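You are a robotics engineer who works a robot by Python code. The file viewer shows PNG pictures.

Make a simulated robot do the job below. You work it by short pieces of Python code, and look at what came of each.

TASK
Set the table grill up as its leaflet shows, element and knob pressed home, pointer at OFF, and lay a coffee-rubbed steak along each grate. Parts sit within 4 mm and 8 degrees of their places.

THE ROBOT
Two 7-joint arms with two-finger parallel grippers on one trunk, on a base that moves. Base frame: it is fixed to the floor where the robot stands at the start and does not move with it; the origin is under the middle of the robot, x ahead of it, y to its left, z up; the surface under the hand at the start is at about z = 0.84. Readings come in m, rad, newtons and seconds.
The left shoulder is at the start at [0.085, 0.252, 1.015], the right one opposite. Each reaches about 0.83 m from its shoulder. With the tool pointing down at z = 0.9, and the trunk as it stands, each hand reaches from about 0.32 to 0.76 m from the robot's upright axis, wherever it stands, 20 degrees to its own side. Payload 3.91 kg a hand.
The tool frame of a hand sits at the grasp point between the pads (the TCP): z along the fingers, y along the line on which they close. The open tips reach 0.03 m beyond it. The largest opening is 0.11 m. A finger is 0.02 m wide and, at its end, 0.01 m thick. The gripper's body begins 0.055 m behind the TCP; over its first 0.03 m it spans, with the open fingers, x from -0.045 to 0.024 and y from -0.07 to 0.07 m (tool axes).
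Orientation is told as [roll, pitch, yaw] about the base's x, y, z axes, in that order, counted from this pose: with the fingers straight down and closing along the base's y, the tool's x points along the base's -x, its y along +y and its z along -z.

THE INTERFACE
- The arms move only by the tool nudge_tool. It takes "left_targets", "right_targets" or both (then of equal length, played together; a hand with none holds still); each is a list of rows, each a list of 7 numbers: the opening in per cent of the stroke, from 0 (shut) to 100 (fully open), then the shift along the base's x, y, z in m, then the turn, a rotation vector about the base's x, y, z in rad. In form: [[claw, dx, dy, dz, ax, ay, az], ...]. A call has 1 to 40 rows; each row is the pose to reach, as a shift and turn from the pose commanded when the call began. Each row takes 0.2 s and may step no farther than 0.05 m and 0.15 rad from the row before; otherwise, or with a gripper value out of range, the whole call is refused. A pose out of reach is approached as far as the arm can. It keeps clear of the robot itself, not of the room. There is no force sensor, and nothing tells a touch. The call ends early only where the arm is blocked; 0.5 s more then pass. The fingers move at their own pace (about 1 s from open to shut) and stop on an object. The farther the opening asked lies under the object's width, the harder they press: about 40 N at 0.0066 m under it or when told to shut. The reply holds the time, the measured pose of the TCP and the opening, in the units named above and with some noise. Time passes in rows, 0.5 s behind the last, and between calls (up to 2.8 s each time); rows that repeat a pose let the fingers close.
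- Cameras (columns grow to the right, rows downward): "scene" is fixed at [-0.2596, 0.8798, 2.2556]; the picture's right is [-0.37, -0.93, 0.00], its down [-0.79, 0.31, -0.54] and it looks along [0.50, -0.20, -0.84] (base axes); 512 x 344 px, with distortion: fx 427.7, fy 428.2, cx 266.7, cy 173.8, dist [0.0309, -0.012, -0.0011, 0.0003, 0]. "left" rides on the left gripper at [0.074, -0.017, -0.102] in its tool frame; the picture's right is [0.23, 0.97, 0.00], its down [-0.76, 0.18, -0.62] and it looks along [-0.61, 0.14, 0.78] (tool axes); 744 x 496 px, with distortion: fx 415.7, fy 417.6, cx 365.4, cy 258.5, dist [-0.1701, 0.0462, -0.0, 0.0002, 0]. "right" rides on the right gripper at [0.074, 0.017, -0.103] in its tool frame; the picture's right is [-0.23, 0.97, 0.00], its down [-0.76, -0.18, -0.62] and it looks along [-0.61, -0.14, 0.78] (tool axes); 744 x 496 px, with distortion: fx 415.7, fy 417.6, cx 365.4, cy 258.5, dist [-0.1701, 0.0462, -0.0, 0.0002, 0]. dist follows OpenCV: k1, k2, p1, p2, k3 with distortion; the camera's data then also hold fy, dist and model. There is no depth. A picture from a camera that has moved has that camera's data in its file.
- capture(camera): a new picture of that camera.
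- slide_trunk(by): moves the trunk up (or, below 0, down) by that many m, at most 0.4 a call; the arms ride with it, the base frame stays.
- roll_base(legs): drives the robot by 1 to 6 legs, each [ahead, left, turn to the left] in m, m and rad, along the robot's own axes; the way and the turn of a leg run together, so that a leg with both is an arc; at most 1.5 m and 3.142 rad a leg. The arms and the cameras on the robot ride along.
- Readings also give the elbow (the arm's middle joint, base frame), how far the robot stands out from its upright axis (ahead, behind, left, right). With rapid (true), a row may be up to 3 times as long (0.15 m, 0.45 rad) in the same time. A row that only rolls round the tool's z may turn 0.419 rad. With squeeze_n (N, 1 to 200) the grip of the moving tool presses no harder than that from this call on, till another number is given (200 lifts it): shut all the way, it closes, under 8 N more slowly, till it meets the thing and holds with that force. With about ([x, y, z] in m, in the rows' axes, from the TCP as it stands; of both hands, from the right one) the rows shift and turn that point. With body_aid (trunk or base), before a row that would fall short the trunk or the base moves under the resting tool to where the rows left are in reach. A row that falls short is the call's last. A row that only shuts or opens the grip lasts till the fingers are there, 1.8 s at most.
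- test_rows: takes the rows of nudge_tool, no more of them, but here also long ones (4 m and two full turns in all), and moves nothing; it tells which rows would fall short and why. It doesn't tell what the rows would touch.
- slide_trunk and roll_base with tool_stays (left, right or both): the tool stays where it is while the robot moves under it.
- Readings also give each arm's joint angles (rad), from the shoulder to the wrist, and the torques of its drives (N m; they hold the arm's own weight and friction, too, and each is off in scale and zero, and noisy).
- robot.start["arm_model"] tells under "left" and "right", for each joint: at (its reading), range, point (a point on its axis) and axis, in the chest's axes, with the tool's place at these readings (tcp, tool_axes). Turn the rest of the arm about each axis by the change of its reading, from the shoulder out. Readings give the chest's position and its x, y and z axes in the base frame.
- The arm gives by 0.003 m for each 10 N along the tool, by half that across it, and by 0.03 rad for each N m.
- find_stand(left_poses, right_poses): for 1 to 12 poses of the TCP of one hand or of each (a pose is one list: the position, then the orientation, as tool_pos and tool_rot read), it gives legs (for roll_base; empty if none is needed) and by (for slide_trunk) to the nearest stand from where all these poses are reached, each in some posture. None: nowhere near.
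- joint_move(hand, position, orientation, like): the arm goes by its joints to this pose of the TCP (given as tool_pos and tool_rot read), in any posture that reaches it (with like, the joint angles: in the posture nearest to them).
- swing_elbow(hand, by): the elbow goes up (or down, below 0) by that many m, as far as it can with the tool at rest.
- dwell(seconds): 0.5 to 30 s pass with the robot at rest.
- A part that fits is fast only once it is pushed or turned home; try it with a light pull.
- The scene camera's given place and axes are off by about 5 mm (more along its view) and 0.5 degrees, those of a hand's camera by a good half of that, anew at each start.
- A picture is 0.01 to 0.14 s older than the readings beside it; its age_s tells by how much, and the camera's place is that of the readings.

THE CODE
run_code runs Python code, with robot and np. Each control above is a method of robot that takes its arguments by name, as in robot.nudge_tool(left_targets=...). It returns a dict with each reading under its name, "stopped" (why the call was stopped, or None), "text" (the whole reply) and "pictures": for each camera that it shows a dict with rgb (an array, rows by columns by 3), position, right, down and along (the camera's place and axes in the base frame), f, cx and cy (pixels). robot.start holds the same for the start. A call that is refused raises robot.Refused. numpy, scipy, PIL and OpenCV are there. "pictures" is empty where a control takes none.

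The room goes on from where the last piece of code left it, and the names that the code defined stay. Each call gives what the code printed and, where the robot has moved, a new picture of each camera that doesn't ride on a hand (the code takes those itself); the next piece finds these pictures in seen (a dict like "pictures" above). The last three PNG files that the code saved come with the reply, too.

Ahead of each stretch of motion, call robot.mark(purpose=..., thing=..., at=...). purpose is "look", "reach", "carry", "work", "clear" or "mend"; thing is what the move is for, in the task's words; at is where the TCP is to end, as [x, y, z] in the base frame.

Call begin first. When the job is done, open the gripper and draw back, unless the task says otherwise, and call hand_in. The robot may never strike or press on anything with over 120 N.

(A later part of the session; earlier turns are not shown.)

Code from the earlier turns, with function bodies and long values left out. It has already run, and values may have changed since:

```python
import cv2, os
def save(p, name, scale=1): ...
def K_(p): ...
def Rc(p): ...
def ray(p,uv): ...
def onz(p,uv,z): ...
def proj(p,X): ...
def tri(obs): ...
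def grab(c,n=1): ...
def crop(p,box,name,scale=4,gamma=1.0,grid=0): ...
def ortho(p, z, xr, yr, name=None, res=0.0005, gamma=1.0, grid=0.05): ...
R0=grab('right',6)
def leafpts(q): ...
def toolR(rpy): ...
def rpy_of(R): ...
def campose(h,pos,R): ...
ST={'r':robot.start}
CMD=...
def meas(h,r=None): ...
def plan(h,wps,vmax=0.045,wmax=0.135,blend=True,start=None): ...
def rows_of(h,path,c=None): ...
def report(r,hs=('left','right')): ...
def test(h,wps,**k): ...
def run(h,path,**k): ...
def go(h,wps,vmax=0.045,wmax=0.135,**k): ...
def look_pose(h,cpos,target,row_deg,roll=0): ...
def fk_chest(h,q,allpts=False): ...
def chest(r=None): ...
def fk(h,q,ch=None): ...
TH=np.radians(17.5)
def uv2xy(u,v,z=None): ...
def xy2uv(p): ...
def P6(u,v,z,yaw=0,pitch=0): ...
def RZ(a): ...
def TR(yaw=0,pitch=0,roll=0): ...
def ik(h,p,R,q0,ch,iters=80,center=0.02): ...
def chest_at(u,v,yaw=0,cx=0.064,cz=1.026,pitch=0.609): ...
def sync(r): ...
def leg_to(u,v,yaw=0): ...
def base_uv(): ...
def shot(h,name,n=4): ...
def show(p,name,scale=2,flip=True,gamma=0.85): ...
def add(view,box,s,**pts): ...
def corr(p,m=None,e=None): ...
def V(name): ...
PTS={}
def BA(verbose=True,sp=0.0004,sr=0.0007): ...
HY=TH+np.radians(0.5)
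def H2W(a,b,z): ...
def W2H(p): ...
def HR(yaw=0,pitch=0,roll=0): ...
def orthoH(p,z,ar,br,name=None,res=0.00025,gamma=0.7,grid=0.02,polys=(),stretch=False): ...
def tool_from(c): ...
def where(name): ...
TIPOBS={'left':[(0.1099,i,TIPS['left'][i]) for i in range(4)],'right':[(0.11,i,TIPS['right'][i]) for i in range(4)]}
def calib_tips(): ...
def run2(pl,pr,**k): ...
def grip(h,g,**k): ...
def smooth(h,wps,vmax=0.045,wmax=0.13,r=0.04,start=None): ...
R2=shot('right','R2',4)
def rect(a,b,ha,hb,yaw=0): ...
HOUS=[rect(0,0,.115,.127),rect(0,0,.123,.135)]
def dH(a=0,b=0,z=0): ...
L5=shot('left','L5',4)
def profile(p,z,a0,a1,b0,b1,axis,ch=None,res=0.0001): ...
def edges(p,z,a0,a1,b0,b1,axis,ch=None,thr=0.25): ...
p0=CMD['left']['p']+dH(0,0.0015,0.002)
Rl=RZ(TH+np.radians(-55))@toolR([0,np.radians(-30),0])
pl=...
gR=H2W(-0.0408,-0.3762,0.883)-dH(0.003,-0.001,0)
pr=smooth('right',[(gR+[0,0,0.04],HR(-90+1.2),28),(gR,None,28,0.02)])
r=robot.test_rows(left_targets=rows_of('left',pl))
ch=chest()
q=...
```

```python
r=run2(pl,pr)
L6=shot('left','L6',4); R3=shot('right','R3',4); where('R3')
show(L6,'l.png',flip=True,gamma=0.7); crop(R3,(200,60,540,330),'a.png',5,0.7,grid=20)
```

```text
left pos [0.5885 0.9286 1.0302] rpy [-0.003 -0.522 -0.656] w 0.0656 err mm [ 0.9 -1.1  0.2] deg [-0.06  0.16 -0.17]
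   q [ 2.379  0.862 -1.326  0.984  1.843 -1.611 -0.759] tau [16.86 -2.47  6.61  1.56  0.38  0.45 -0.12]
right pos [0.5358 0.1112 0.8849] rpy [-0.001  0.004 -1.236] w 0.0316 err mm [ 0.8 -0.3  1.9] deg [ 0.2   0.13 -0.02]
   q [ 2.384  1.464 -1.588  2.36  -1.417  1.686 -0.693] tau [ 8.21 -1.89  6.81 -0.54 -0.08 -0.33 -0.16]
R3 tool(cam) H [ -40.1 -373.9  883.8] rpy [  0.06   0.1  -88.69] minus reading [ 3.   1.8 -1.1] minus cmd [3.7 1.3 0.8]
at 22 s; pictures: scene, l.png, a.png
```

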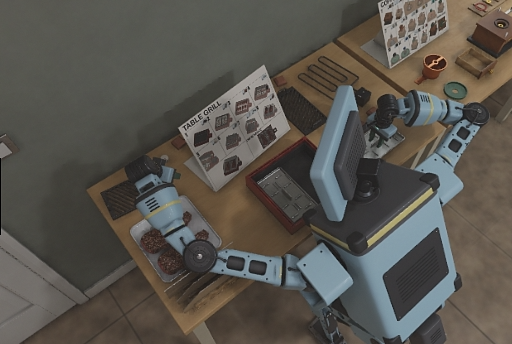

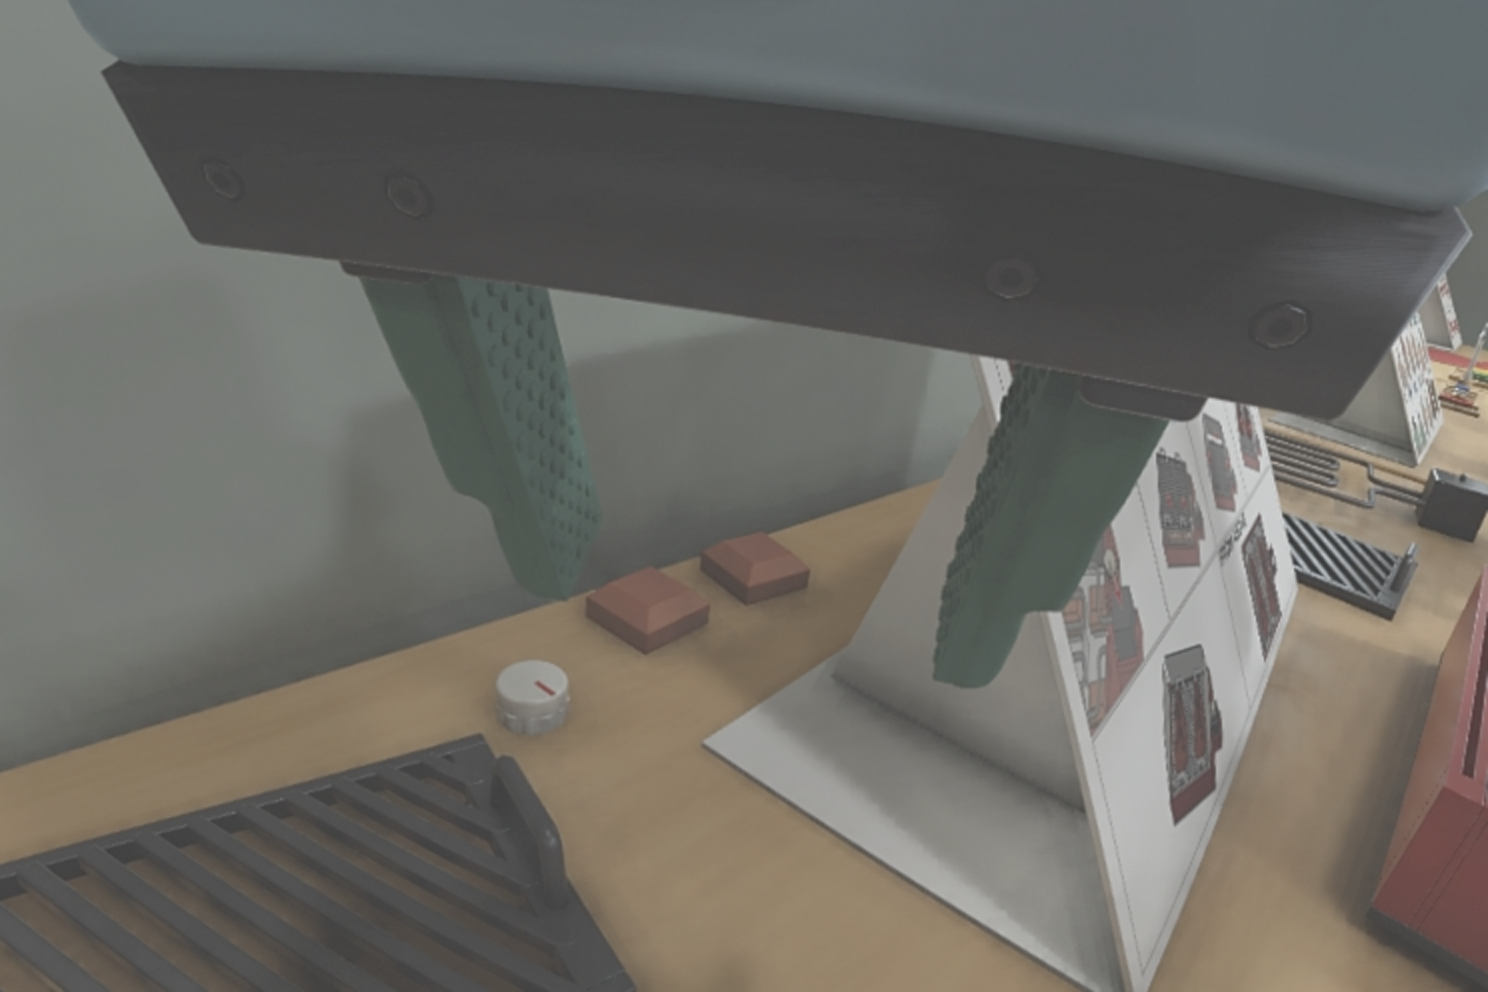

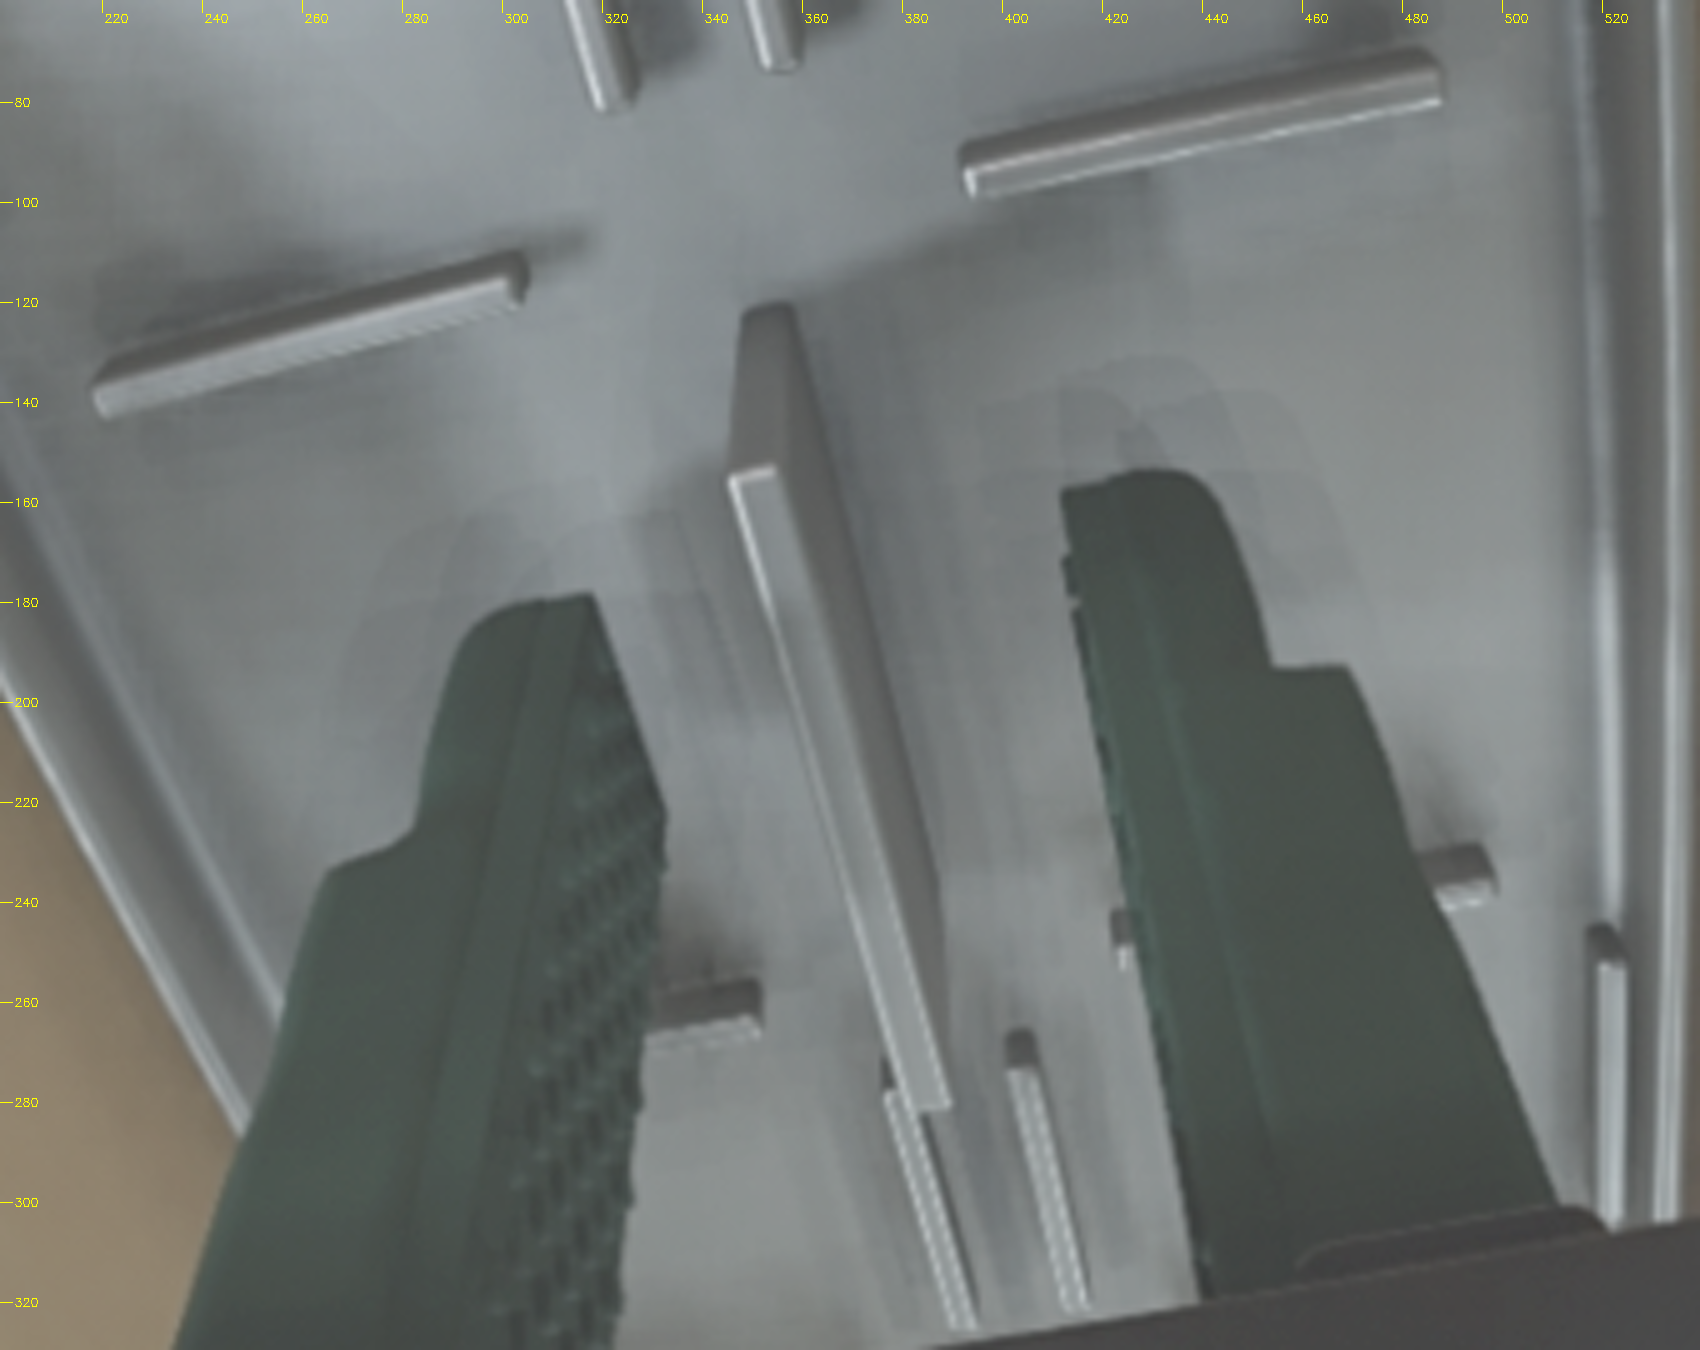

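```python
crop(R0,(320,80,560,330),'a.png',6,0.7,grid=20)
crop(R2,(270,0,744,310),'b.png',4,0.7,grid=20)
```

```text
at 22 s; pictures: a.png, b.png
```

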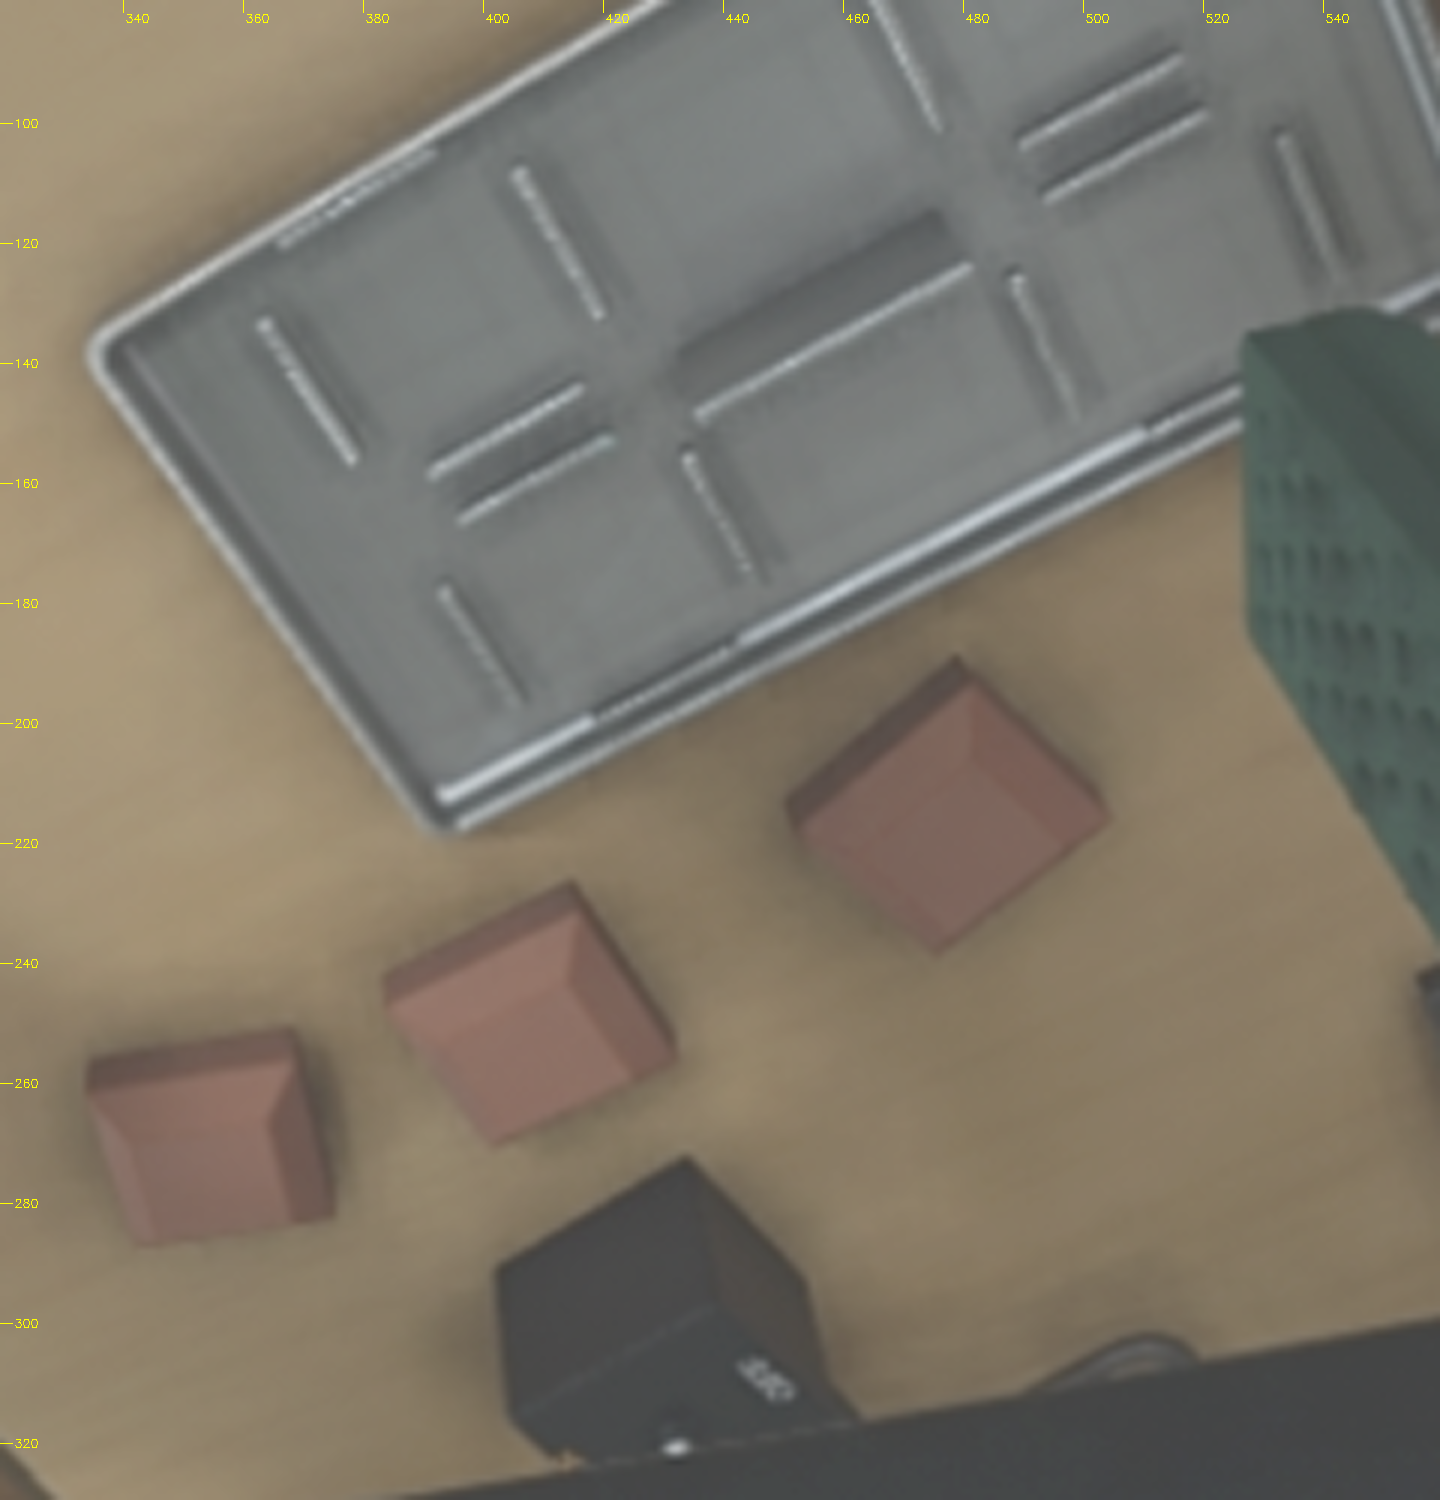

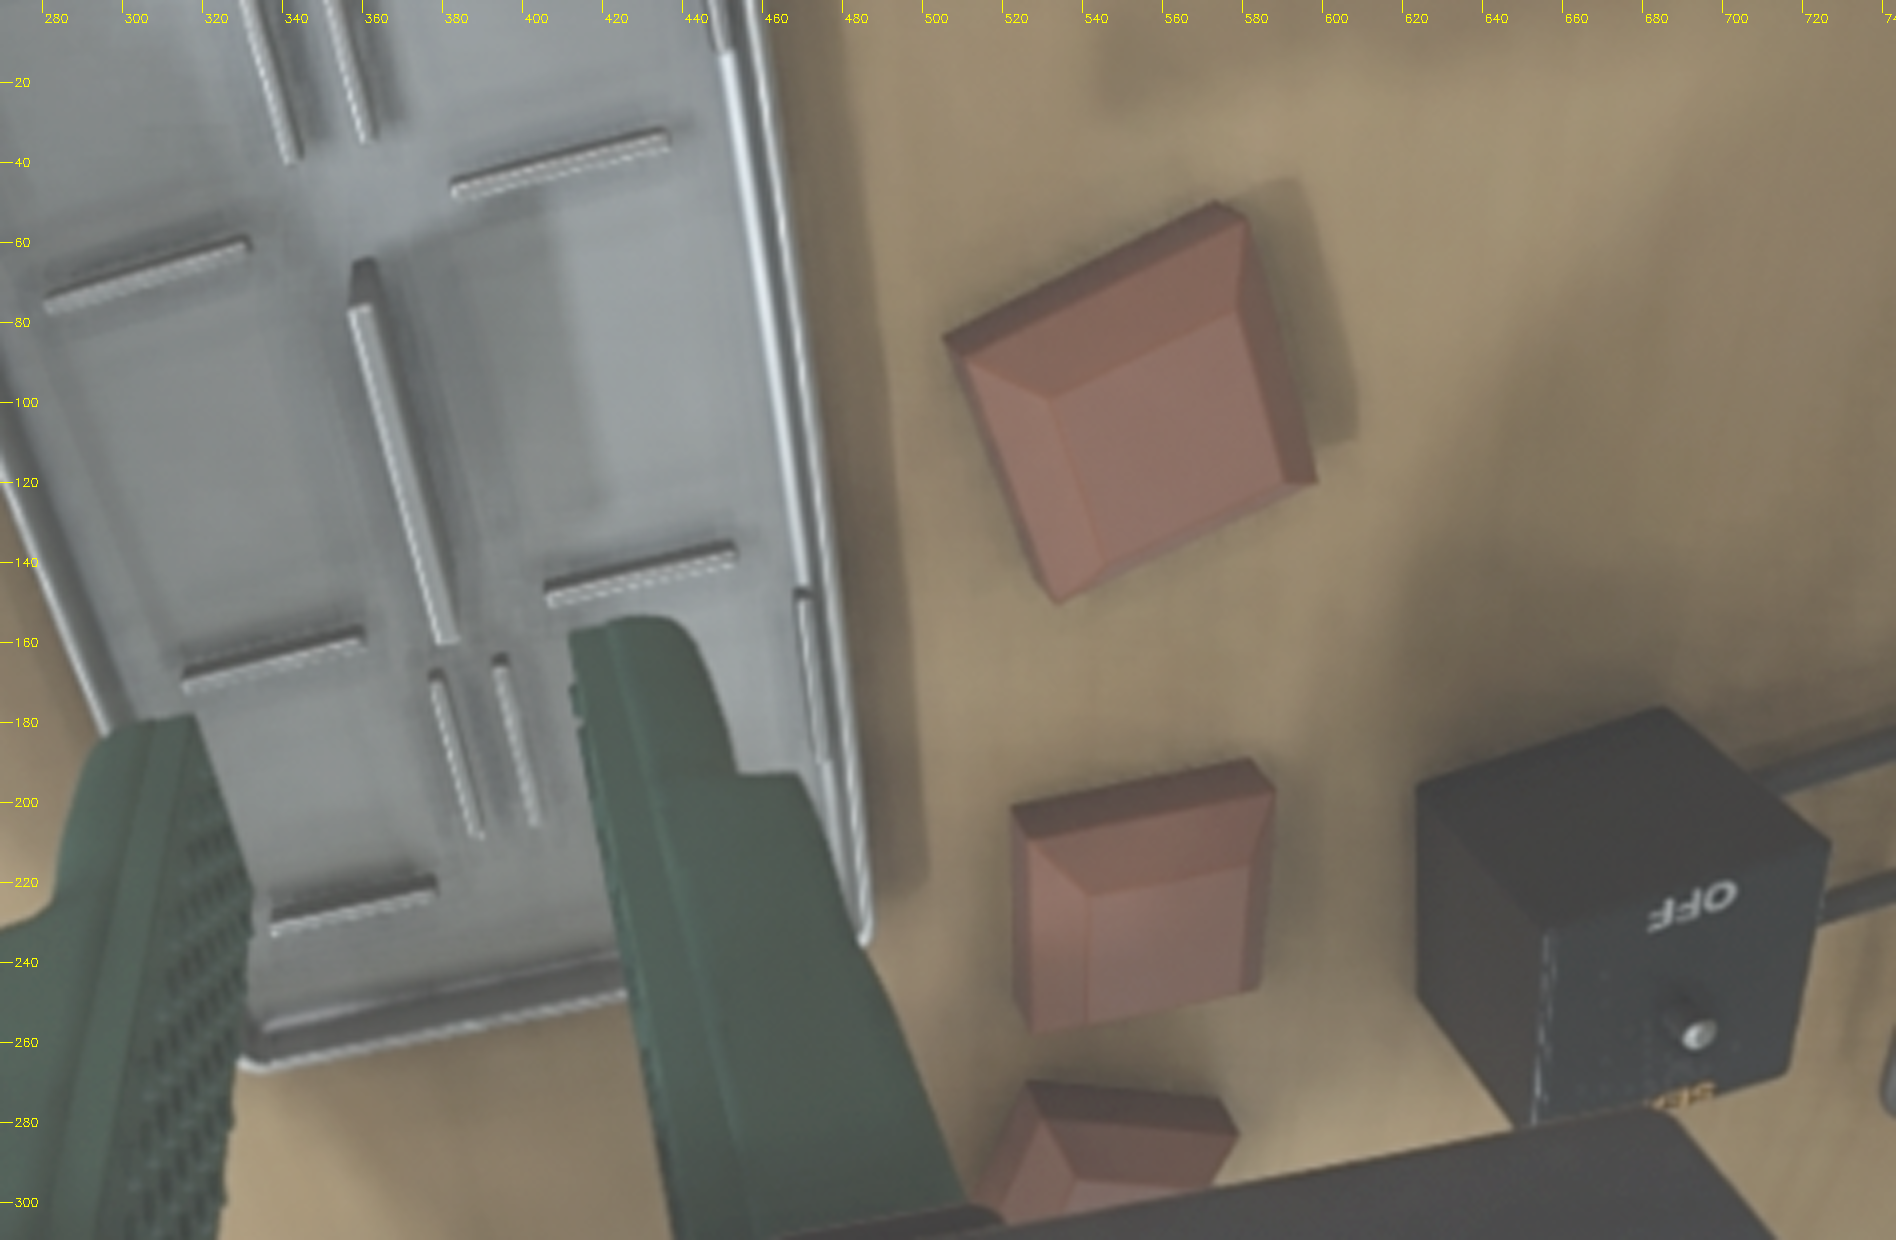

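```python
add('R0',(320,80),6,ttA=(973,266),ttB=(696,417),t3f=(560,245),t3b=(718,512),t4f=(309,392),t2b=(1047,348),B2flb=(957,654),B2fls=(971,683),B2frs=(798,828),B2bls=(1111,819),B3flb=(572,879),B3fls=(579,908),B3flt=(563,975),B3bls=(679,1057),B4flb=(293,1025),B4fls=(295,1056),B4flt=(268,1125),B4bls=(335,1217),Eflb=(688,1154),Eblb=(808,1282),Efrb=(495,1268),Eflt=(716,1303),Esh=(677,1448),Eoff=(766,1379))
add('R2',(270,0),4,ttA=(360,309),ttB=(449,642),t2f=(147,277),t2b=(562,166),t3f=(274,663),t3b=(641,578),t4f=(355,911),B2flb=(942,339),B2fls=(964,356),B2frs=(1058,606),B2bls=(1247,219),B3flb=(1010,806),B3fls=(1029,840),B3flt=(1086,895),B3bls=(1276,791),B4flb=(1028,1079),B4fls=(1046,1120),B4flt=(1074,1181),B4bls=(1240,1135),Eflb=(1416,786),Eblb=(1663,705),Efrb=(1416,996),Eflt=(1549,929),Eblt=(1832,843),Ebrt=(1786,1073),Esh=(1699,1034),Eoff=(1692,905))
add('R3',(200,60),5,ttA=(752,473),ttB=(930,1109),t2f=(310,345),t2b=(1205,137))
for i,XY in ((0,(594,594)),(1,(667,815)),(2,(1060,491))): TIPOBS['right'].append((0.0316,i,np.array(XY)/5+[199.5,59.5]))
names=BA(sp=0.0008,sr=0.001); calib_tips()
for k in names: print(k,np.round(W2H(PTS[k])*1000,1),end='; ')
print()
for n in ['L2','L3','L4','L5','R1','R2','R3']: where(n)
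```

```text
left mount mm [-0.0973  0.2285 -2.0414] deg [ 0.0978 -0.0634  0.1289]
right mount mm [-1.3008  0.2421  2.648 ] deg [ 0.1187  0.1745 -0.0664]
L0 rms 0.28 verr [ 0.1 -0.5  0.2  0.2  0.1 -0. ] []
L2 rms 0.25 verr [-0.5 -0.2 -0.2 -0.  -0.1 -0. ] []
L3 rms 0.17 verr [ 0.1  0.5  0.3 -0.1  0.  -0.1] []
R0 rms 0.36 verr [-0.1  0.1  0.4 -0.2  0.   0. ] []
R1 rms 0.25 verr [ 0.5 -0.1 -0.5  0.2  0.2  0.4] []
R2 rms 0.24 verr [-0.3  0.2 -0.4 -0.  -0.1 -0.2] []
R3 rms 0.12 verr [ 0.1 -0.1  0.2 -0.  -0.   0. ] []
left BA cam [ 0.075  -0.0173 -0.1037] tips cam [ 0.0753 -0.0177 -0.1016] [ 0.0112 -0.0175  0.0371]
right BA cam [ 0.0725  0.0153 -0.1011] tips cam [ 0.0716  0.0155 -0.0997] [0.0045 0.0406 0.0059]
w,dg [0.0096 0.0008] max res 1.5231774538183345
SFR [ -34.4 -214.4  883.3]; SBR [  34.3 -214.7  883.4]; SiFR [ -29.1 -209.7  884.2]; SiBR [  28.  -209.8  883.8]; RBR [ 135.6 -149.1  915.3]; NFo [ -26.6 -148.9  916.3]; NBo [  25.9 -148.9  916. ]; NFi [ -26.2 -136.4  916.4]; NBi [  26.  -136.1  915.5]; GRb [ 119.2 -143.2  915.9]; GBr [ 128.8 -134.6  916.1]; NfB [  25.2 -128.4  886.1]; LedBR [ 112.8 -127.3  908.8]; LedNB [  26.5 -128.8  903.8]; NfoB [  25.2 -149.4  885. ]; r2R [-21.  216.8 849.6]; r2L [-20.3 278.6 848.8]; r3R [ 44. 216. 849.]; r4R [ 95.  215.6 849.2]; r4L [ 95.7 277.7 848.9]; tabF [-12.9 247.7 872.4]; tabB [ 38.  247.3 872.6]; LBLi [192.8 242.6 852.2]; LBL [187.8 251.1 845.7]; RBL [136.6 146.1 915.1]; ttA [ -42.7 -351.7  869.4]; ttB [ -41.5 -403.5  869.2]; t3f [ -72.4 -411.   846.5]; t3b [ -10.2 -410.6  844.3]; t4f [ -71.3 -462.5  846.9]; t2b [ -11.2 -344.   846.7]; B2flb [  43.  -382.7  840.3]; B2fls [  43.4 -382.4  850.9]; B2frs [  56.1 -425.7  853.2]; B2bls [  87.3 -369.4  851.1]; B3flb [  51.6 -472.4  839. ]; B3fls [  51.3 -472.   851.2]; B3flt [  59.4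 -480.6  859. ]; B3bls [  97.4 -471.4  851. ]; B4flb [  55.5 -542.2  837.7]; B4fls [  55.  -541.5  851.1]; B4flt [  58.4 -550.3  861.8]; B4bls [  97.8 -556.8  851.1]; Eflb [ 131.4 -483.8  840.3]; Eblb [ 181.2 -475.9  840.3]; Efrb [ 139.5 -537.6  839.8]; Eflt [ 132.3 -484.3  887.3]; Esh [ 161.4 -508.   895.1]; Eoff [ 158.3 -484.3  888.2]; t2f [ -73.9 -345.4  846. ]; 
L2 tool(cam) H [   3.6  244.9 1012.8] rpy [-0.41  0.16 -0.63] minus reading [1.5 0.4 1.9] minus cmd [-255.5 -141.9  -17.2]
L3 tool(cam) H [ 11.  248.3 886.1] rpy [ 0.09  0.08 -0.59] minus reading [ 0.3 -0.5  2.9] minus cmd [-248.1 -138.4 -143.9]
L4 tool(cam) H [ -0.   65.5 987.9] rpy [ 0.03 -0.13 -0.09] minus reading [-0.1  1.2  2.9] minus cmd [-259.1 -321.3  -42.1]
L5 tool(cam) H [ -0.3  59.7 901.6] rpy [ 0.01 -0.11 -0.11] minus reading [ 1.2 -0.1  3.5] minus cmd [-259.3 -327.  -128.4]
R1 tool(cam) H [  32.9   22.8 1166.3] rpy [-0.02 -0.03 -0.4 ] minus reading [3.  0.  2.4] minus cmd [ 76.7 398.  283.3]
R2 tool(cam) H [ -40.7 -366.8 1001.7] rpy [ -0.05   0.13 -90.14] minus reading [1.1 0.6 0.6] minus cmd [  3.1   8.4 118.7]
R3 tool(cam) H [ -40.9 -373.4  884.8] rpy [  0.06   0.11 -88.69] minus reading [ 2.2  2.3 -0.1] minus cmd [2.9 1.8 1.8]
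at 22 s; pictures: none, as the robot has not moved
```

```python
HC=uv2xy(0.5843,0.3210,0)+dH(0,-0.0015)
robot.mark(purpose='carry',thing='right tray',at=H2W(0,-0.063,0.897).tolist())
r=grip('right',0)
p0=CMD['right']['p']
pr=smooth('right',[(p0+[0,0,0.10],None,0,0.03),(H2W(-0.002,-0.064,0.985),HR(0),0,0.035)])
r=run('right',pr)
R4=shot('right','R4',4); tp,tR=where('R4')
show(R4,'r.png',flip=False,gamma=0.7)
orthoH(V('R4'),tp[2]-0.0385,(-0.07,0.11),(-0.14,0.02),'b.png',res=0.0002,grid=0.01)
orthoH(V('R4'),0.8635,(-0.07,0.13),(-0.02,0.16),'a.png',res=0.0002,grid=0.01,polys=HOUS[:1])
```

```text
right pos [0.5359 0.1113 0.8849] rpy [-0.001  0.004 -1.236] w 0.0034 err mm [ 0.9 -0.2  1.9] deg [ 0.2   0.13 -0.02]
   q [ 2.384  1.464 -1.588  2.36  -1.417  1.688 -0.693] tau [ 8.21 -2.17  7.21 -0.43 -0.11 -0.33 -0.12]
right pos [0.4806 0.4182 0.9853] rpy [ 0.003 -0.002  0.313] w 0.0034 err mm [ 1.5 -0.7  0.3] deg [ 0.2  -0.06 -0.07]
   q [ 2.491  0.398 -1.405  1.97  -1.192  1.714 -1.524] tau [16.1   1.26  8.69 -1.92 -0.2  -0.4  -0.07]
R4 tool(cam) H [ -0.9 -65.7 986.5] rpy [ 0.12 -0.22 -0.05] minus reading [-0.1 -0.6  1.2] minus cmd [ 1.1 -1.7  1.5]
at 26 s; pictures: scene, r.png, b.png, a.png
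```

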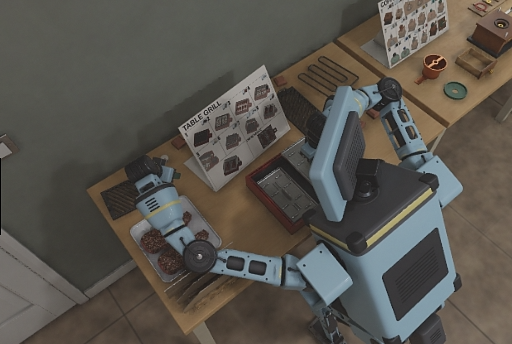

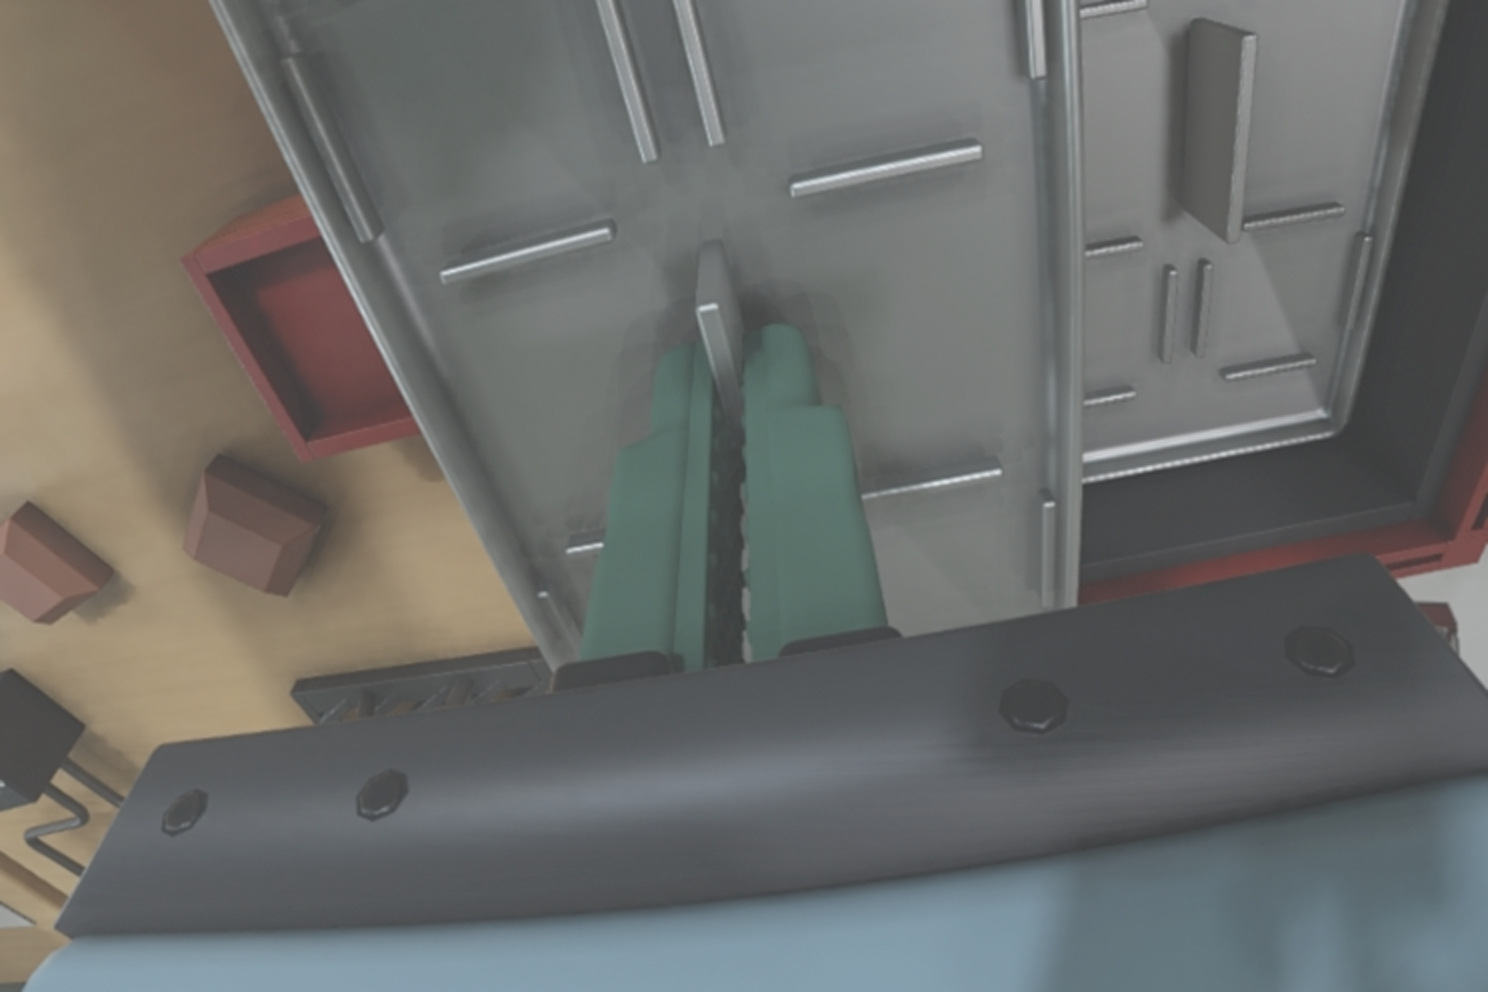

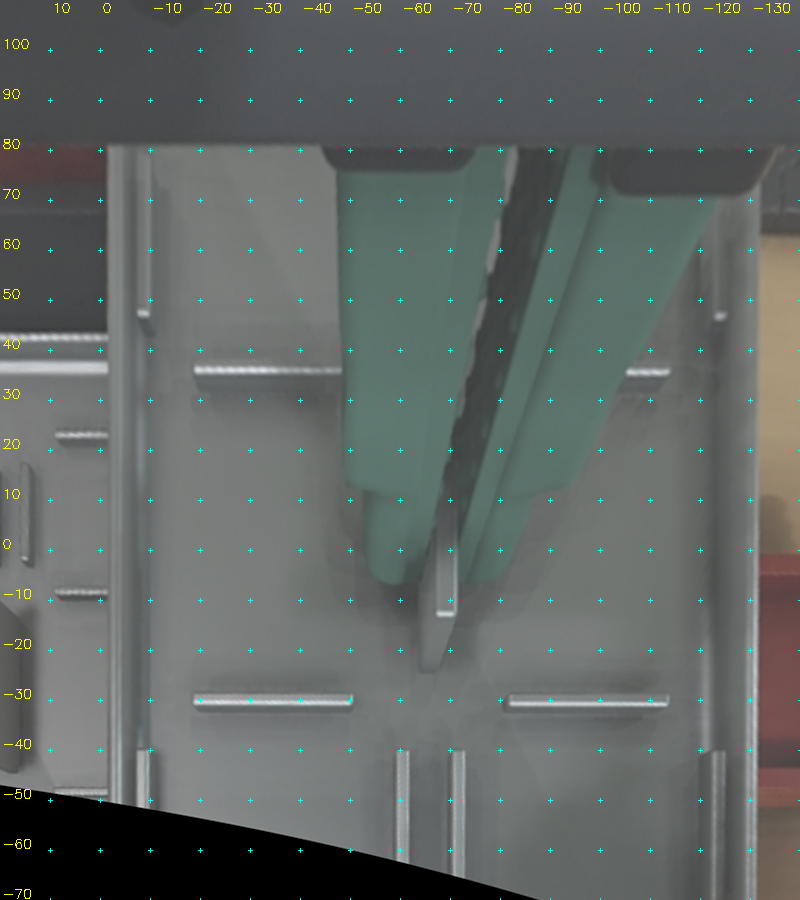

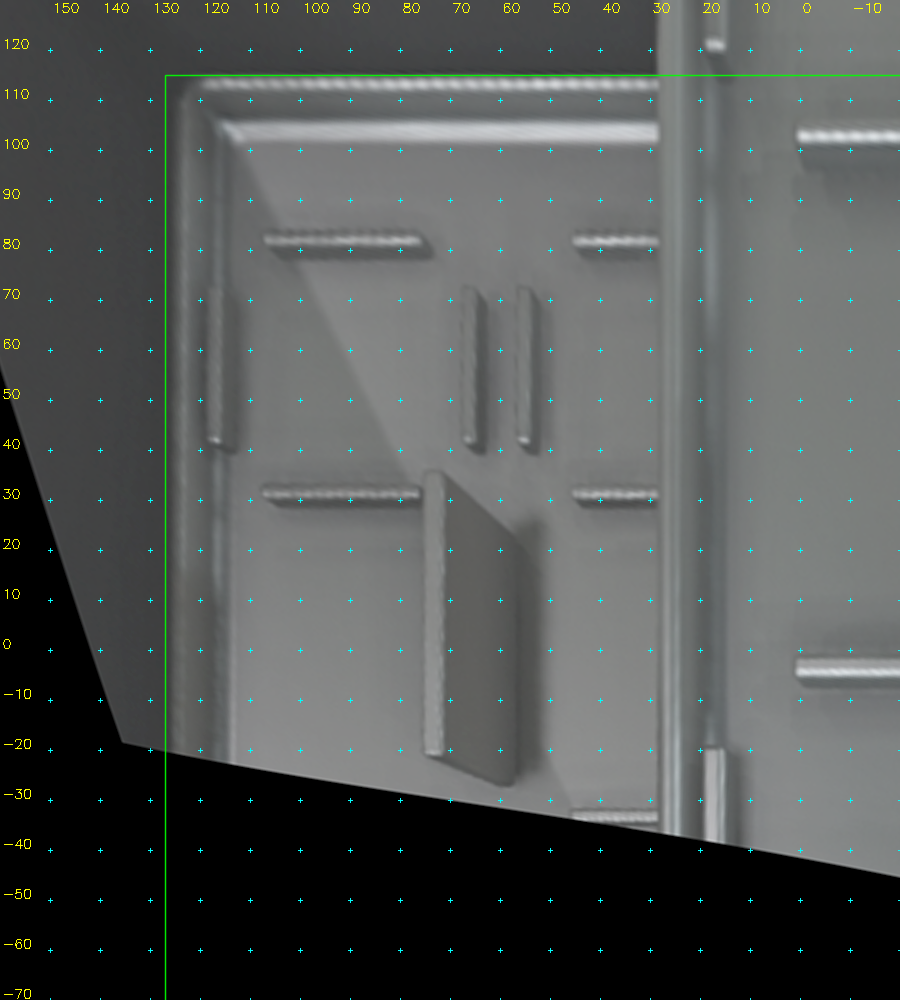

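```python
c=V('R4')
print('back ledge',edges(c,0.904,0.105,0.13,0.04,0.11,'a',1))
print('left ledge',edges(c,0.904,0.05,0.10,0.118,0.14,'b',1))
print('socket right',edges(c,0.8835,-0.02,0.02,-0.22,-0.20,'b',1))
print('socket back',edges(c,0.8835,0.02,0.042,-0.2,-0.175,'a',1))
for n in ('L0','R1'):
    c=V(n); print(n,'back ledge',edges(c,0.904,0.105,0.13,0.0,0.08,'a',1),'left ledge',edges(c,0.904,0.03,0.08,0.118,0.14,'b',1),'socket right',edges(c,0.8835,-0.02,0.0,-0.22,-0.20,'b',1),'socket back',edges(c,0.8835,0.02,0.042,-0.2,-0.175,'a',1))
```

```text
back ledge [(129.1, 0.26), (119.9, -0.24), (113.7, -0.46), (112.2, 0.65)]
left ledge [(138.9, -0.22), (135.7, -0.21), (133.7, -0.2), (129.8, -0.44), (124.0, 0.5)]
socket right [(-207.5, -1.58), (-211.9, -1.2)]
socket back [(33.0, 2.21), (28.0, -0.56), (26.8, 1.47)]
L0 back ledge [(121.4, -0.22), (116.1, -0.28), (114.2, 0.5)] left ledge [(139.6, 0.66), (133.4, -0.37), (126.4, 0.55)] socket right [(-208.6, -0.94), (-213.1, -0.93)] socket back [(34.5, 1.75), (27.9, 1.21)]
R1 back ledge [(128.2, 1.1), (121.9, -0.28), (116.3, -0.36), (114.7, 0.64)] left ledge [(137.9, 1.17), (133.8, -0.35), (126.7, 0.48)] socket right [(-208.9, -0.9)] socket back [(34.5, 0.82), (28.0, 0.88)]
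at 26 s; pictures: none, as the robot has not moved
```

```python
p0=CMD['right']['p']+dH(-0.0015,0.0022)
r=go('right',[([p0[0],p0[1],0.965],None,0,0.025),([p0[0],p0[1],0.907],None,0,0.02),([p0[0],p0[1],0.897],None,0,0.01)])
R5=shot('right','R5',4); tp,_=where('R5')
orthoH(V('R5'),tp[2]-0.036,(-0.07,0.13),(-0.15,0.14),'b.png',res=0.00025,grid=0.01,gamma=0.6,polys=HOUS[:1])
```

```text
right pos [0.4793 0.4201 0.9056] rpy [ 0.024 -0.005  0.311] w 0.005 err mm [ 2.3 -0.5  8.6] deg [ 1.4   0.15 -0.18]
   q [ 2.321  0.417 -1.504  2.07  -1.395  1.592 -1.487] tau [11.37 -1.32  2.74  0.96  0.08 -0.48 -0.04]
R5 tool(cam) H [ -0.3 -61.8 906.3] rpy [ 1.37 -0.48  0.05] minus reading [1.1 1.1 0.7] minus cmd [ 3.2 -0.   9.3]
at 28 s; pictures: scene, b.png
```

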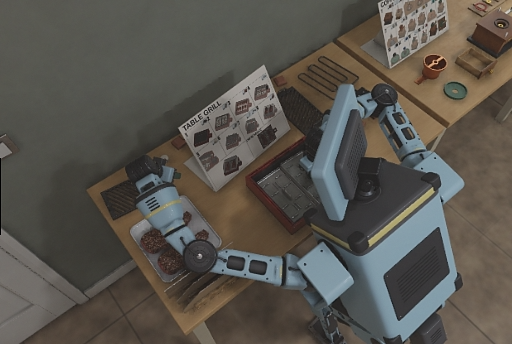

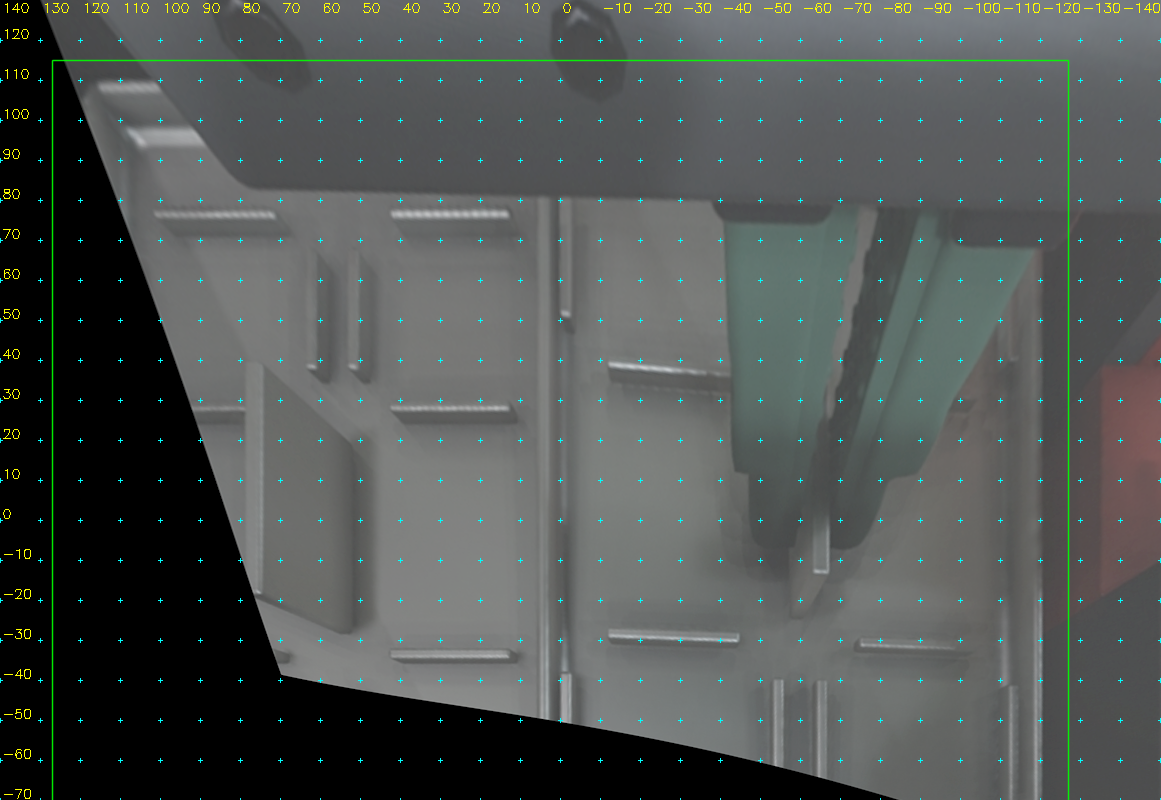

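```python
robot.mark(purpose='mend',thing='right tray',at=H2W(0,-0.0635,0.898).tolist())
p0=CMD['right']['p']
r=go('right',[([p0[0],p0[1],0.914],None,0,0.02),(np.array([p0[0],p0[1],0.916])+dH(-0.0005,-0.0012),None,0)])
R6=shot('right','R6',4); tp,_=where('R6')
orthoH(V('R6'),tp[2]-0.036,(-0.07,0.10),(-0.14,0.08),'b.png',res=0.00016,grid=0.01,gamma=0.6,polys=HOUS[:1])
show(R6,'r.png',flip=False,gamma=0.7)
```

```text
right pos [0.4767 0.4176 0.9152] rpy [-0.001 -0.003  0.314] w 0.0034 err mm [-0.2 -1.7 -0.8] deg [-0.   -0.18 -0.01]
   q [ 2.344  0.403 -1.492  2.061 -1.363  1.625 -1.478] tau [17.58  0.83  9.33 -1.   -0.11 -0.35 -0.19]
R6 tool(cam) H [ -3.1 -62.3 916.9] rpy [ 0.01 -0.1   0.08] minus reading [1.6 2.3 1.7] minus cmd [0.9 0.7 0.9]
at 28 s; pictures: scene, b.png, r.png
```

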